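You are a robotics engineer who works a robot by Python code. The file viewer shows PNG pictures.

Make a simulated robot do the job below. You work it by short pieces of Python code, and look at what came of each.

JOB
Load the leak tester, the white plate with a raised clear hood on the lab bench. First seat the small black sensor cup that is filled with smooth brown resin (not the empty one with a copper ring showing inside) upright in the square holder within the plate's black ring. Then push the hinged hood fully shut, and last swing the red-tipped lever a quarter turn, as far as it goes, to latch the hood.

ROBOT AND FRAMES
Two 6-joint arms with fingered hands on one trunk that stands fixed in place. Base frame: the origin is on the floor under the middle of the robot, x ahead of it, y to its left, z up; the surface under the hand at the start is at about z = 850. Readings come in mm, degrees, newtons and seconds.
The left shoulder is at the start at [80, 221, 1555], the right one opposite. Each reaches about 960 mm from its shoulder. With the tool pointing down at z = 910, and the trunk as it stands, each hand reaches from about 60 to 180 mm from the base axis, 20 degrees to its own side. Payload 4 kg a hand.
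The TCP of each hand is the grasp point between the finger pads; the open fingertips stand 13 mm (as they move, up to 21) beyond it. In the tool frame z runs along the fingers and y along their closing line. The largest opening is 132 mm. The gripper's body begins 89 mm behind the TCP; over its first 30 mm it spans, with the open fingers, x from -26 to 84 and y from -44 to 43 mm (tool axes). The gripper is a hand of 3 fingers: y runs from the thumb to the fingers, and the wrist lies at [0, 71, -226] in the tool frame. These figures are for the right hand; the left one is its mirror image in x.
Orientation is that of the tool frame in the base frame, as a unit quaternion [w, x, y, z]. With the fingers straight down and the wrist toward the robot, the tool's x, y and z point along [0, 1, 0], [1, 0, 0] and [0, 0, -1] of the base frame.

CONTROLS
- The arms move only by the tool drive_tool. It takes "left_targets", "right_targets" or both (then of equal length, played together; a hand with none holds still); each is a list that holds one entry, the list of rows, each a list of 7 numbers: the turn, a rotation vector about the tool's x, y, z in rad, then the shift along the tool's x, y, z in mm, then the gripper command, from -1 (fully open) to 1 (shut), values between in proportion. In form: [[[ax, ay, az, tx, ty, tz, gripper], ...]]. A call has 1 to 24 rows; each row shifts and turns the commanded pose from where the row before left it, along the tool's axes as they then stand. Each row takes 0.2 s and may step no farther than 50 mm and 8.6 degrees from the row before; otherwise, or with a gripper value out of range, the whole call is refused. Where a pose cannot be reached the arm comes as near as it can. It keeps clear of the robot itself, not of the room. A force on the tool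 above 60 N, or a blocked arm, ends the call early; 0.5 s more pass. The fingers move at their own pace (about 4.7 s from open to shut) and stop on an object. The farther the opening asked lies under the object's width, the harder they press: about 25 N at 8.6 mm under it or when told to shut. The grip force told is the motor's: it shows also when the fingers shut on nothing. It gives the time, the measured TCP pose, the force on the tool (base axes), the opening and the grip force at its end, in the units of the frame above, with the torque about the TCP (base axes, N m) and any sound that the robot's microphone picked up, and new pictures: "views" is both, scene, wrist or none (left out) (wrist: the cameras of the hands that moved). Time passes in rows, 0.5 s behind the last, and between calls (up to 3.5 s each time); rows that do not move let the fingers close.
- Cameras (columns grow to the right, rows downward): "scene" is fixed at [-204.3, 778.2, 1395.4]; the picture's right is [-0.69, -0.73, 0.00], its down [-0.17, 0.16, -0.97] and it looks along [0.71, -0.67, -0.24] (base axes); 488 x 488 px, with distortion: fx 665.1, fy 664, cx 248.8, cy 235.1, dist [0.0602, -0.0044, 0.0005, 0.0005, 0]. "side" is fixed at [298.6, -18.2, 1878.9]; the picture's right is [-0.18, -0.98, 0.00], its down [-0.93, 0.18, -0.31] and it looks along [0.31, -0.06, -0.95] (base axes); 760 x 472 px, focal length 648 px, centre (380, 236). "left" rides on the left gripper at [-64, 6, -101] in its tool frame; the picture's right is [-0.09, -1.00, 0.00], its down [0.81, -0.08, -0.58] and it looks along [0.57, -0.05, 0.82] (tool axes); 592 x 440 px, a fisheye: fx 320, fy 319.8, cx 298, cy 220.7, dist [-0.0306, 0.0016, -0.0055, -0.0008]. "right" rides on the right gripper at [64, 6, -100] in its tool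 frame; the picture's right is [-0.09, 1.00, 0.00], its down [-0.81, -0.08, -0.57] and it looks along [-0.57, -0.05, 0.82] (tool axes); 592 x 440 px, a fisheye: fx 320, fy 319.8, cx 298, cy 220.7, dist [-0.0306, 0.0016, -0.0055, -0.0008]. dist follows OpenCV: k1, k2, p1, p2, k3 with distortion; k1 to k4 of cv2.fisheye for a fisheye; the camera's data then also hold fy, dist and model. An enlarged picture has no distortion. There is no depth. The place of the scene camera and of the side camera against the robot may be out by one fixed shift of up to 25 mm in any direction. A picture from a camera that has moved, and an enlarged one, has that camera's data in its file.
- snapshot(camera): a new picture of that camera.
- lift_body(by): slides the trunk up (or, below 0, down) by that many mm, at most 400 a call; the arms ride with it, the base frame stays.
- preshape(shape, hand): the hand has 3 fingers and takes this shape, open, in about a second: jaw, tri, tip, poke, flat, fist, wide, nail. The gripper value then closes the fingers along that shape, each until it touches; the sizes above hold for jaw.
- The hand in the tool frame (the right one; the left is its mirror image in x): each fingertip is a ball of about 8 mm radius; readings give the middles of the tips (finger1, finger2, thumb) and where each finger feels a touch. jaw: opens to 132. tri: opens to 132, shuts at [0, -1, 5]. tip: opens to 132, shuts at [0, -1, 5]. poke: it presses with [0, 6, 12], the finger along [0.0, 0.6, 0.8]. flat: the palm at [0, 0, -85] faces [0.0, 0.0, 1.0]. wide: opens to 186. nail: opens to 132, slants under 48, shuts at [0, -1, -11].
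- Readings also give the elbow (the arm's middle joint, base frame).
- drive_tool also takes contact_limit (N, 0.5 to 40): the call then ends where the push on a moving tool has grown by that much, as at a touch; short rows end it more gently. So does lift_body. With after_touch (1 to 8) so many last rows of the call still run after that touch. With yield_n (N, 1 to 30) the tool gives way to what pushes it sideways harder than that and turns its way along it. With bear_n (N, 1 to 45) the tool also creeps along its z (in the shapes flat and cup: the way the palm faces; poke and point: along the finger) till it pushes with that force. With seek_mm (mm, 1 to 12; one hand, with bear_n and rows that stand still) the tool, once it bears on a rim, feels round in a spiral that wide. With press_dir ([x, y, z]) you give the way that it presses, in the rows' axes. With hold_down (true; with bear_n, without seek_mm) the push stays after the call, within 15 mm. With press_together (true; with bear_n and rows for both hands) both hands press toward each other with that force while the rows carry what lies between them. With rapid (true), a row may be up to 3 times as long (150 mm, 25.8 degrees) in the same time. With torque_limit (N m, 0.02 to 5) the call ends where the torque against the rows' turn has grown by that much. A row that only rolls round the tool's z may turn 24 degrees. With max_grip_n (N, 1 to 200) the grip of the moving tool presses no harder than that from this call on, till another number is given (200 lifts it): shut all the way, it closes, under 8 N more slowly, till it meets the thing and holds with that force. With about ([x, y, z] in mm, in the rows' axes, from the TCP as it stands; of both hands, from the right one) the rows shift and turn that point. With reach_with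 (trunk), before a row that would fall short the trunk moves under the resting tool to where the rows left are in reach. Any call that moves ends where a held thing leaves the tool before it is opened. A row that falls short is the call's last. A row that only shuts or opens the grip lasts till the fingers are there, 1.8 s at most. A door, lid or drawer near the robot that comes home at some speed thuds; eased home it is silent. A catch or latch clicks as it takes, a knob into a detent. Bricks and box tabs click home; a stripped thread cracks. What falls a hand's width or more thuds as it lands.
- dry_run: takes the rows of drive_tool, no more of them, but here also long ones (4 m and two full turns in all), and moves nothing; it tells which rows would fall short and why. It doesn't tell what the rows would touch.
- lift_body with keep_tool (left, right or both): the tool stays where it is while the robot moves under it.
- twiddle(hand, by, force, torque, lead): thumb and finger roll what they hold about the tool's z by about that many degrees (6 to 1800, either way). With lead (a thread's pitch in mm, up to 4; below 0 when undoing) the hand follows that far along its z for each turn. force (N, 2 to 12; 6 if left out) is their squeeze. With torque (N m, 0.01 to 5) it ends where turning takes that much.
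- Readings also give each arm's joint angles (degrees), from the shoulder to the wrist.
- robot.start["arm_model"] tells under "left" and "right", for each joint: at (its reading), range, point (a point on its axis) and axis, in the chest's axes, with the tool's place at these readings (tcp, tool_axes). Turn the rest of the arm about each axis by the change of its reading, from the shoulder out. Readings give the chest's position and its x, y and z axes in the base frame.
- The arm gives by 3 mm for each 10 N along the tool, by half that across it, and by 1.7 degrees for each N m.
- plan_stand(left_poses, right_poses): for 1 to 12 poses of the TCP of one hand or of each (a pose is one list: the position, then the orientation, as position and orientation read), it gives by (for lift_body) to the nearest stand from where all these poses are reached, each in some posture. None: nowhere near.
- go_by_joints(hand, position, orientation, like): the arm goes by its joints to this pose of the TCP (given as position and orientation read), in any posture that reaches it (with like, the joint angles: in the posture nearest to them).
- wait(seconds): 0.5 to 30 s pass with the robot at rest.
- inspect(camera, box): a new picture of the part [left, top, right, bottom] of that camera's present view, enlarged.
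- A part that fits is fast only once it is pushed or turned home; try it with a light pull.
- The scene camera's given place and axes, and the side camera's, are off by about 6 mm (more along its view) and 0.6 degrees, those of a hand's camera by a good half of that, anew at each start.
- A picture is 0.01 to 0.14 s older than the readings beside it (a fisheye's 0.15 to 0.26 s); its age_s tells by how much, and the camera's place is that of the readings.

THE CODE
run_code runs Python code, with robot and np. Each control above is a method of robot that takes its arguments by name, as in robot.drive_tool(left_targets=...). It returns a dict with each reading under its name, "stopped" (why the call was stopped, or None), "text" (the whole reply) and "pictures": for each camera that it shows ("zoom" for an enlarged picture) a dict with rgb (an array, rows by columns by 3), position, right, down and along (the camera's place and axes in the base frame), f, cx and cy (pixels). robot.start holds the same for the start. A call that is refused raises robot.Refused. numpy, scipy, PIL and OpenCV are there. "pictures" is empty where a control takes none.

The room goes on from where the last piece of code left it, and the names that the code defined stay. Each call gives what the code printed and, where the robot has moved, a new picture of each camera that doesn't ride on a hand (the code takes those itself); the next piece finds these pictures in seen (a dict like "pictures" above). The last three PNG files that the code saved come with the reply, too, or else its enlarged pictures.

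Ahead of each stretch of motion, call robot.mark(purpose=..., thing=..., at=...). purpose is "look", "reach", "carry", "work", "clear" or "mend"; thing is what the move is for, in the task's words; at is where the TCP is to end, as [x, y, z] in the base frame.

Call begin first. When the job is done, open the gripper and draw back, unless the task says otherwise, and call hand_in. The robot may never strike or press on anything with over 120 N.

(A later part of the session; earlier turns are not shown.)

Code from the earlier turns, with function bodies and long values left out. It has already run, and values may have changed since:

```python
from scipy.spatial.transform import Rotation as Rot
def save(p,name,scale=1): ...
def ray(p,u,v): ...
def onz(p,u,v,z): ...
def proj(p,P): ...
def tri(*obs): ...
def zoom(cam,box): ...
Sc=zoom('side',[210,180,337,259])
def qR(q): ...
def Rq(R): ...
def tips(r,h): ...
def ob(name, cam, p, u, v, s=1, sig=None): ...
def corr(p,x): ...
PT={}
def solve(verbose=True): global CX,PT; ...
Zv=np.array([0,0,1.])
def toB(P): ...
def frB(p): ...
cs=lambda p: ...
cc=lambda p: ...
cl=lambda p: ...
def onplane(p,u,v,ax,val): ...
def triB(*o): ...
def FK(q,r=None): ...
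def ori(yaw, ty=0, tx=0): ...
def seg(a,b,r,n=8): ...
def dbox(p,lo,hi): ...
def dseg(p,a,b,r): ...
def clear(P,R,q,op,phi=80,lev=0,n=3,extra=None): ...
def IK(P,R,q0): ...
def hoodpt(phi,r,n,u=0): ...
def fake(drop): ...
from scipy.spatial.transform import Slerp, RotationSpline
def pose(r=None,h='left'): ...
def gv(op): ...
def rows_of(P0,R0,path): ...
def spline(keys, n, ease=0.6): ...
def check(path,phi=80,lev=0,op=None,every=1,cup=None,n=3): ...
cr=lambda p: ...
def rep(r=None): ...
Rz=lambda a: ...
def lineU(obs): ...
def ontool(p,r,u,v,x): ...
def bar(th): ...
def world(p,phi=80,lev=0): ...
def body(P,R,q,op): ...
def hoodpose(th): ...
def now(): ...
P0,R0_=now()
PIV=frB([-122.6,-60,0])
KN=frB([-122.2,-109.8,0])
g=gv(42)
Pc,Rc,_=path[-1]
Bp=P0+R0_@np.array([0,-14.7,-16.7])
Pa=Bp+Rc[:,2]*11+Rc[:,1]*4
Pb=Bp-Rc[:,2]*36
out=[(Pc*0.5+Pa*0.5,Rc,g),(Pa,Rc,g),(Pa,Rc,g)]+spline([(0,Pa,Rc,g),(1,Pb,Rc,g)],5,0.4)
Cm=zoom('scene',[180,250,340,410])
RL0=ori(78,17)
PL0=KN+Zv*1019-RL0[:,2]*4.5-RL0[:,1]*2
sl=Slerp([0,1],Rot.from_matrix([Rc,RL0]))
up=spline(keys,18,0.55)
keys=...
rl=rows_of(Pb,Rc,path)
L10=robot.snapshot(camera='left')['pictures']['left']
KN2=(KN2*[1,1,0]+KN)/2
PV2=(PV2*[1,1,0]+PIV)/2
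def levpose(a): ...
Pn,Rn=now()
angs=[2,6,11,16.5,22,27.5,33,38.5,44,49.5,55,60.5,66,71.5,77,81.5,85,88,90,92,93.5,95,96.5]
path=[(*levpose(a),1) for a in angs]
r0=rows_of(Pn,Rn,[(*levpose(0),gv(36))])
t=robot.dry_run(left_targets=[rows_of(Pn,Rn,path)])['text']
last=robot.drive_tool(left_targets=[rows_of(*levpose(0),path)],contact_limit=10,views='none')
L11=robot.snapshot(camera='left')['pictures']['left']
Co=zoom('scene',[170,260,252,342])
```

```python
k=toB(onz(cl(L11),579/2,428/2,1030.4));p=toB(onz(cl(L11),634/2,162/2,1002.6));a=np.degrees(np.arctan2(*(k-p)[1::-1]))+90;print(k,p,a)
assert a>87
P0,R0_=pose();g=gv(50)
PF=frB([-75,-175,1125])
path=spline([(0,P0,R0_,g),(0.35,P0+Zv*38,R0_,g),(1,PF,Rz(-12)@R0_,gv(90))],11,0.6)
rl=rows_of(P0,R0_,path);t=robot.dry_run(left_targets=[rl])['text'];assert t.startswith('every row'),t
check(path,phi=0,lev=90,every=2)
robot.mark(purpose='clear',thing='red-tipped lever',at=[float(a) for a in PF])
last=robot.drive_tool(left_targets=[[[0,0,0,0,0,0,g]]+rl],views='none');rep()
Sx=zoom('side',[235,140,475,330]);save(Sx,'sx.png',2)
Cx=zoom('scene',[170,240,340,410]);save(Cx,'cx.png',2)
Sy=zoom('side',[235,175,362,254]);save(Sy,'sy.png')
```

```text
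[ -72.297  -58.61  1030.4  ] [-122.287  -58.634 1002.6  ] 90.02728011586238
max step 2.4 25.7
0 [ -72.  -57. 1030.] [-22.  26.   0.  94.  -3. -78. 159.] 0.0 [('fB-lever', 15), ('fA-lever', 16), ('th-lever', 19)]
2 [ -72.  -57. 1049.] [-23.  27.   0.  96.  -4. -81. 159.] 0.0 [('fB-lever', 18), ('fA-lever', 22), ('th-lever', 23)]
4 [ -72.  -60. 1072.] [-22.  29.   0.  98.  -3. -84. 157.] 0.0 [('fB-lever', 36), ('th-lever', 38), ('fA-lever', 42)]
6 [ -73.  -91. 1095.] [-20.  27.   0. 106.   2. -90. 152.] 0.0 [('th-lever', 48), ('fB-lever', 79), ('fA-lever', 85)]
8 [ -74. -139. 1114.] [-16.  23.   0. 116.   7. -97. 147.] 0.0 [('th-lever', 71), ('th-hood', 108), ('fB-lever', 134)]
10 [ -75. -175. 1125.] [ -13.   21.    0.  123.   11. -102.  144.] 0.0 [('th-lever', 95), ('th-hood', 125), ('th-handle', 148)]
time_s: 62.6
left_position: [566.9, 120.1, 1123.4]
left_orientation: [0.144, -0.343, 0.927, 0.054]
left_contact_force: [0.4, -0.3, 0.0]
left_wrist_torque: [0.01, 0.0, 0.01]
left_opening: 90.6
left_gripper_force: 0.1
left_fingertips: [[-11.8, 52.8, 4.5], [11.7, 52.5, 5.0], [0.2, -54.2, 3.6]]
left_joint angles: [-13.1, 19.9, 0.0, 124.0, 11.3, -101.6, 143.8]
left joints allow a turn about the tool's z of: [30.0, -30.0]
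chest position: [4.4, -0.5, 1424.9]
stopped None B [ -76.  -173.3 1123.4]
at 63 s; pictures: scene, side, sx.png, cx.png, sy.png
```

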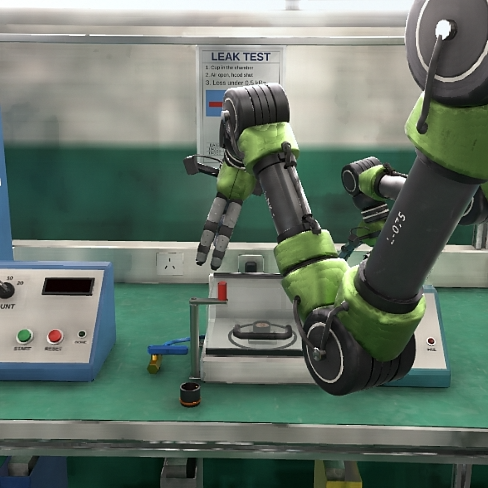

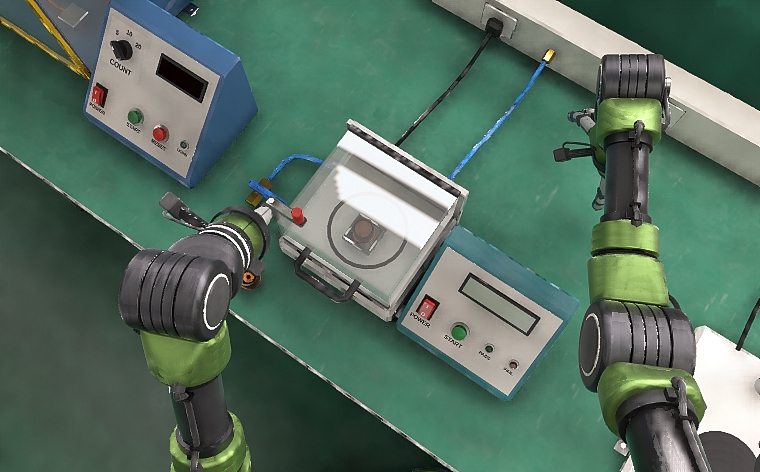

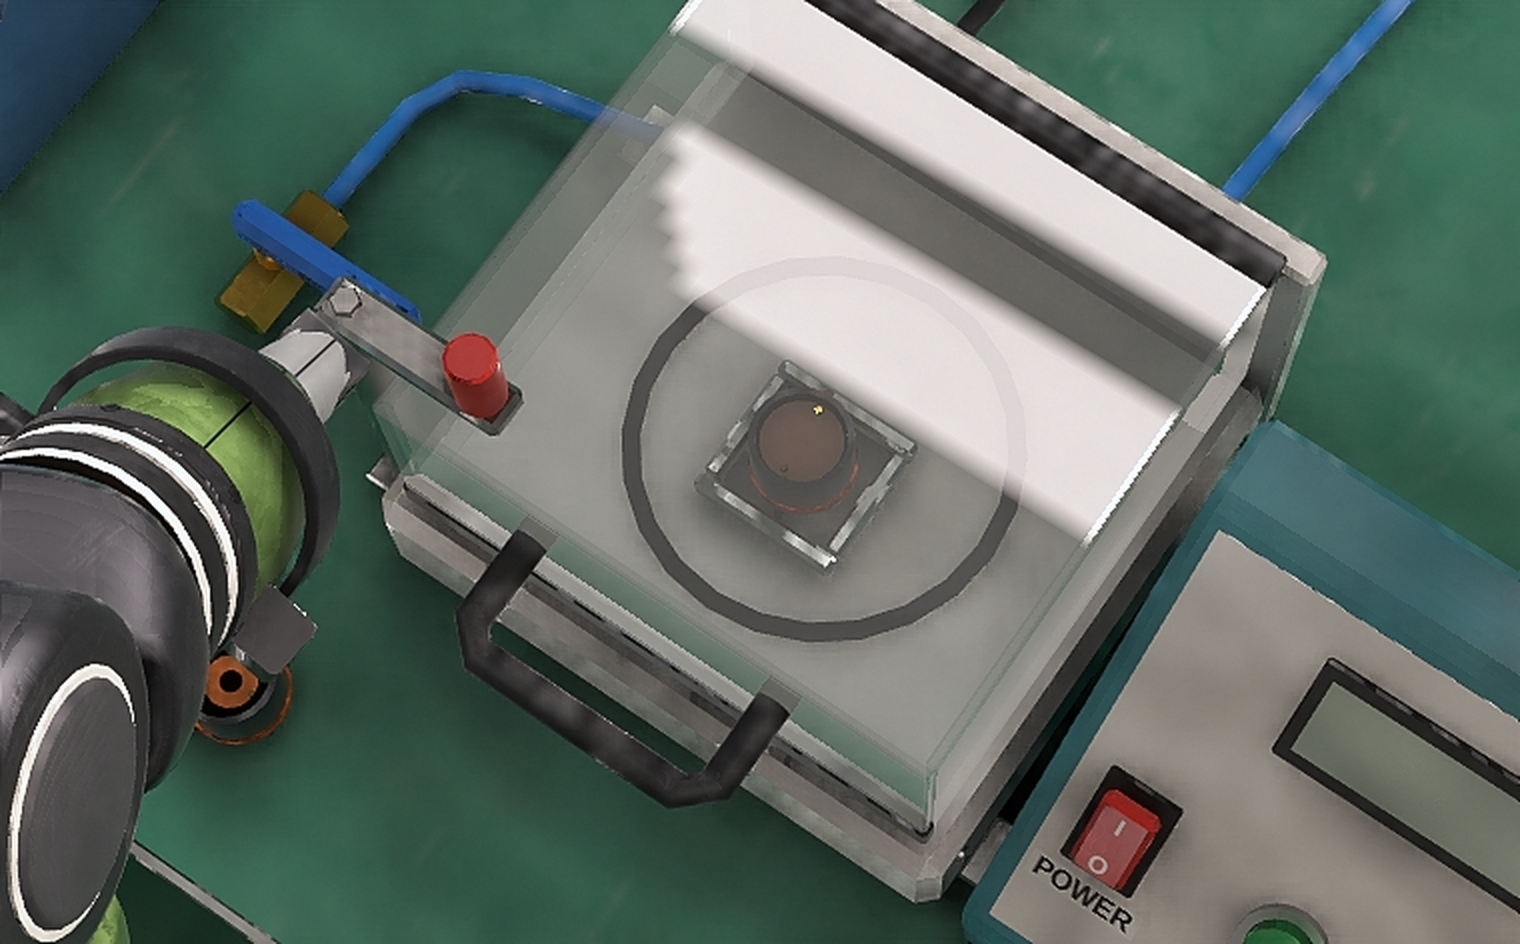

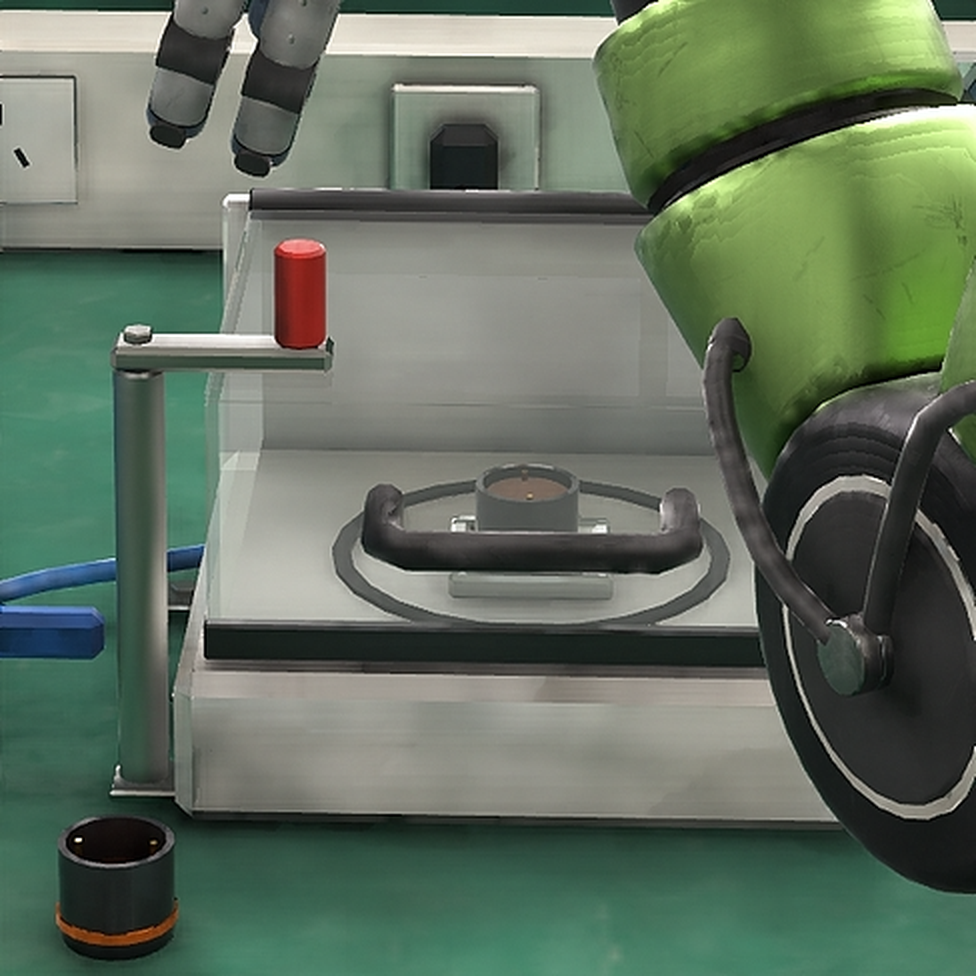

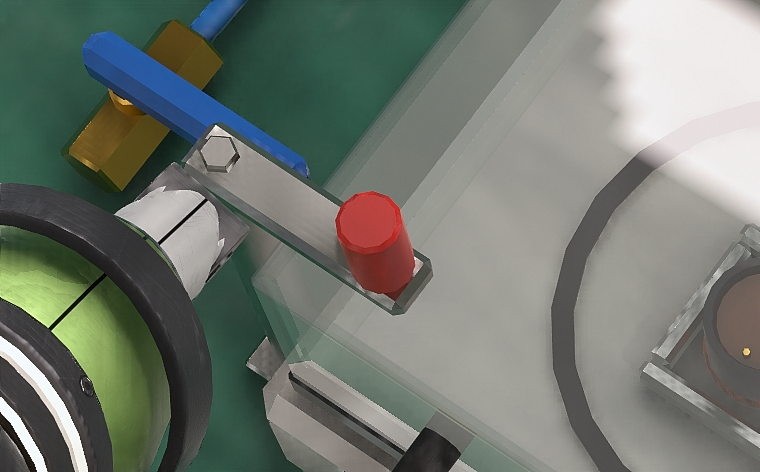

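```python
def la(p,k,b):
    d=onplane(cs(p),*k,2,1030.4)-onplane(cs(p),*b,2,1002.6);return np.degrees(np.arctan2(d[1],d[0]))
print('lever turned',la(Sy,(369,222),(218,152))-la(Sc,(222,243),(367,122)))
print('hood top front',onplane(cc(Cx),205/2,399/2,1,-81),'cup top',triB((cs(Sx),802/2,439/2),(cc(Cx),527/2,482/2)))
```

```text
lever turned 89.1994874942816
hood top front [-100.018  -81.     989.163] cup top (array([ -1.8,   0.7, 931.4]), [0.2, 0.2])
at 63 s; pictures: none, as the robot has not moved
```

Request:
hand_in()

```text
Handed in.
```

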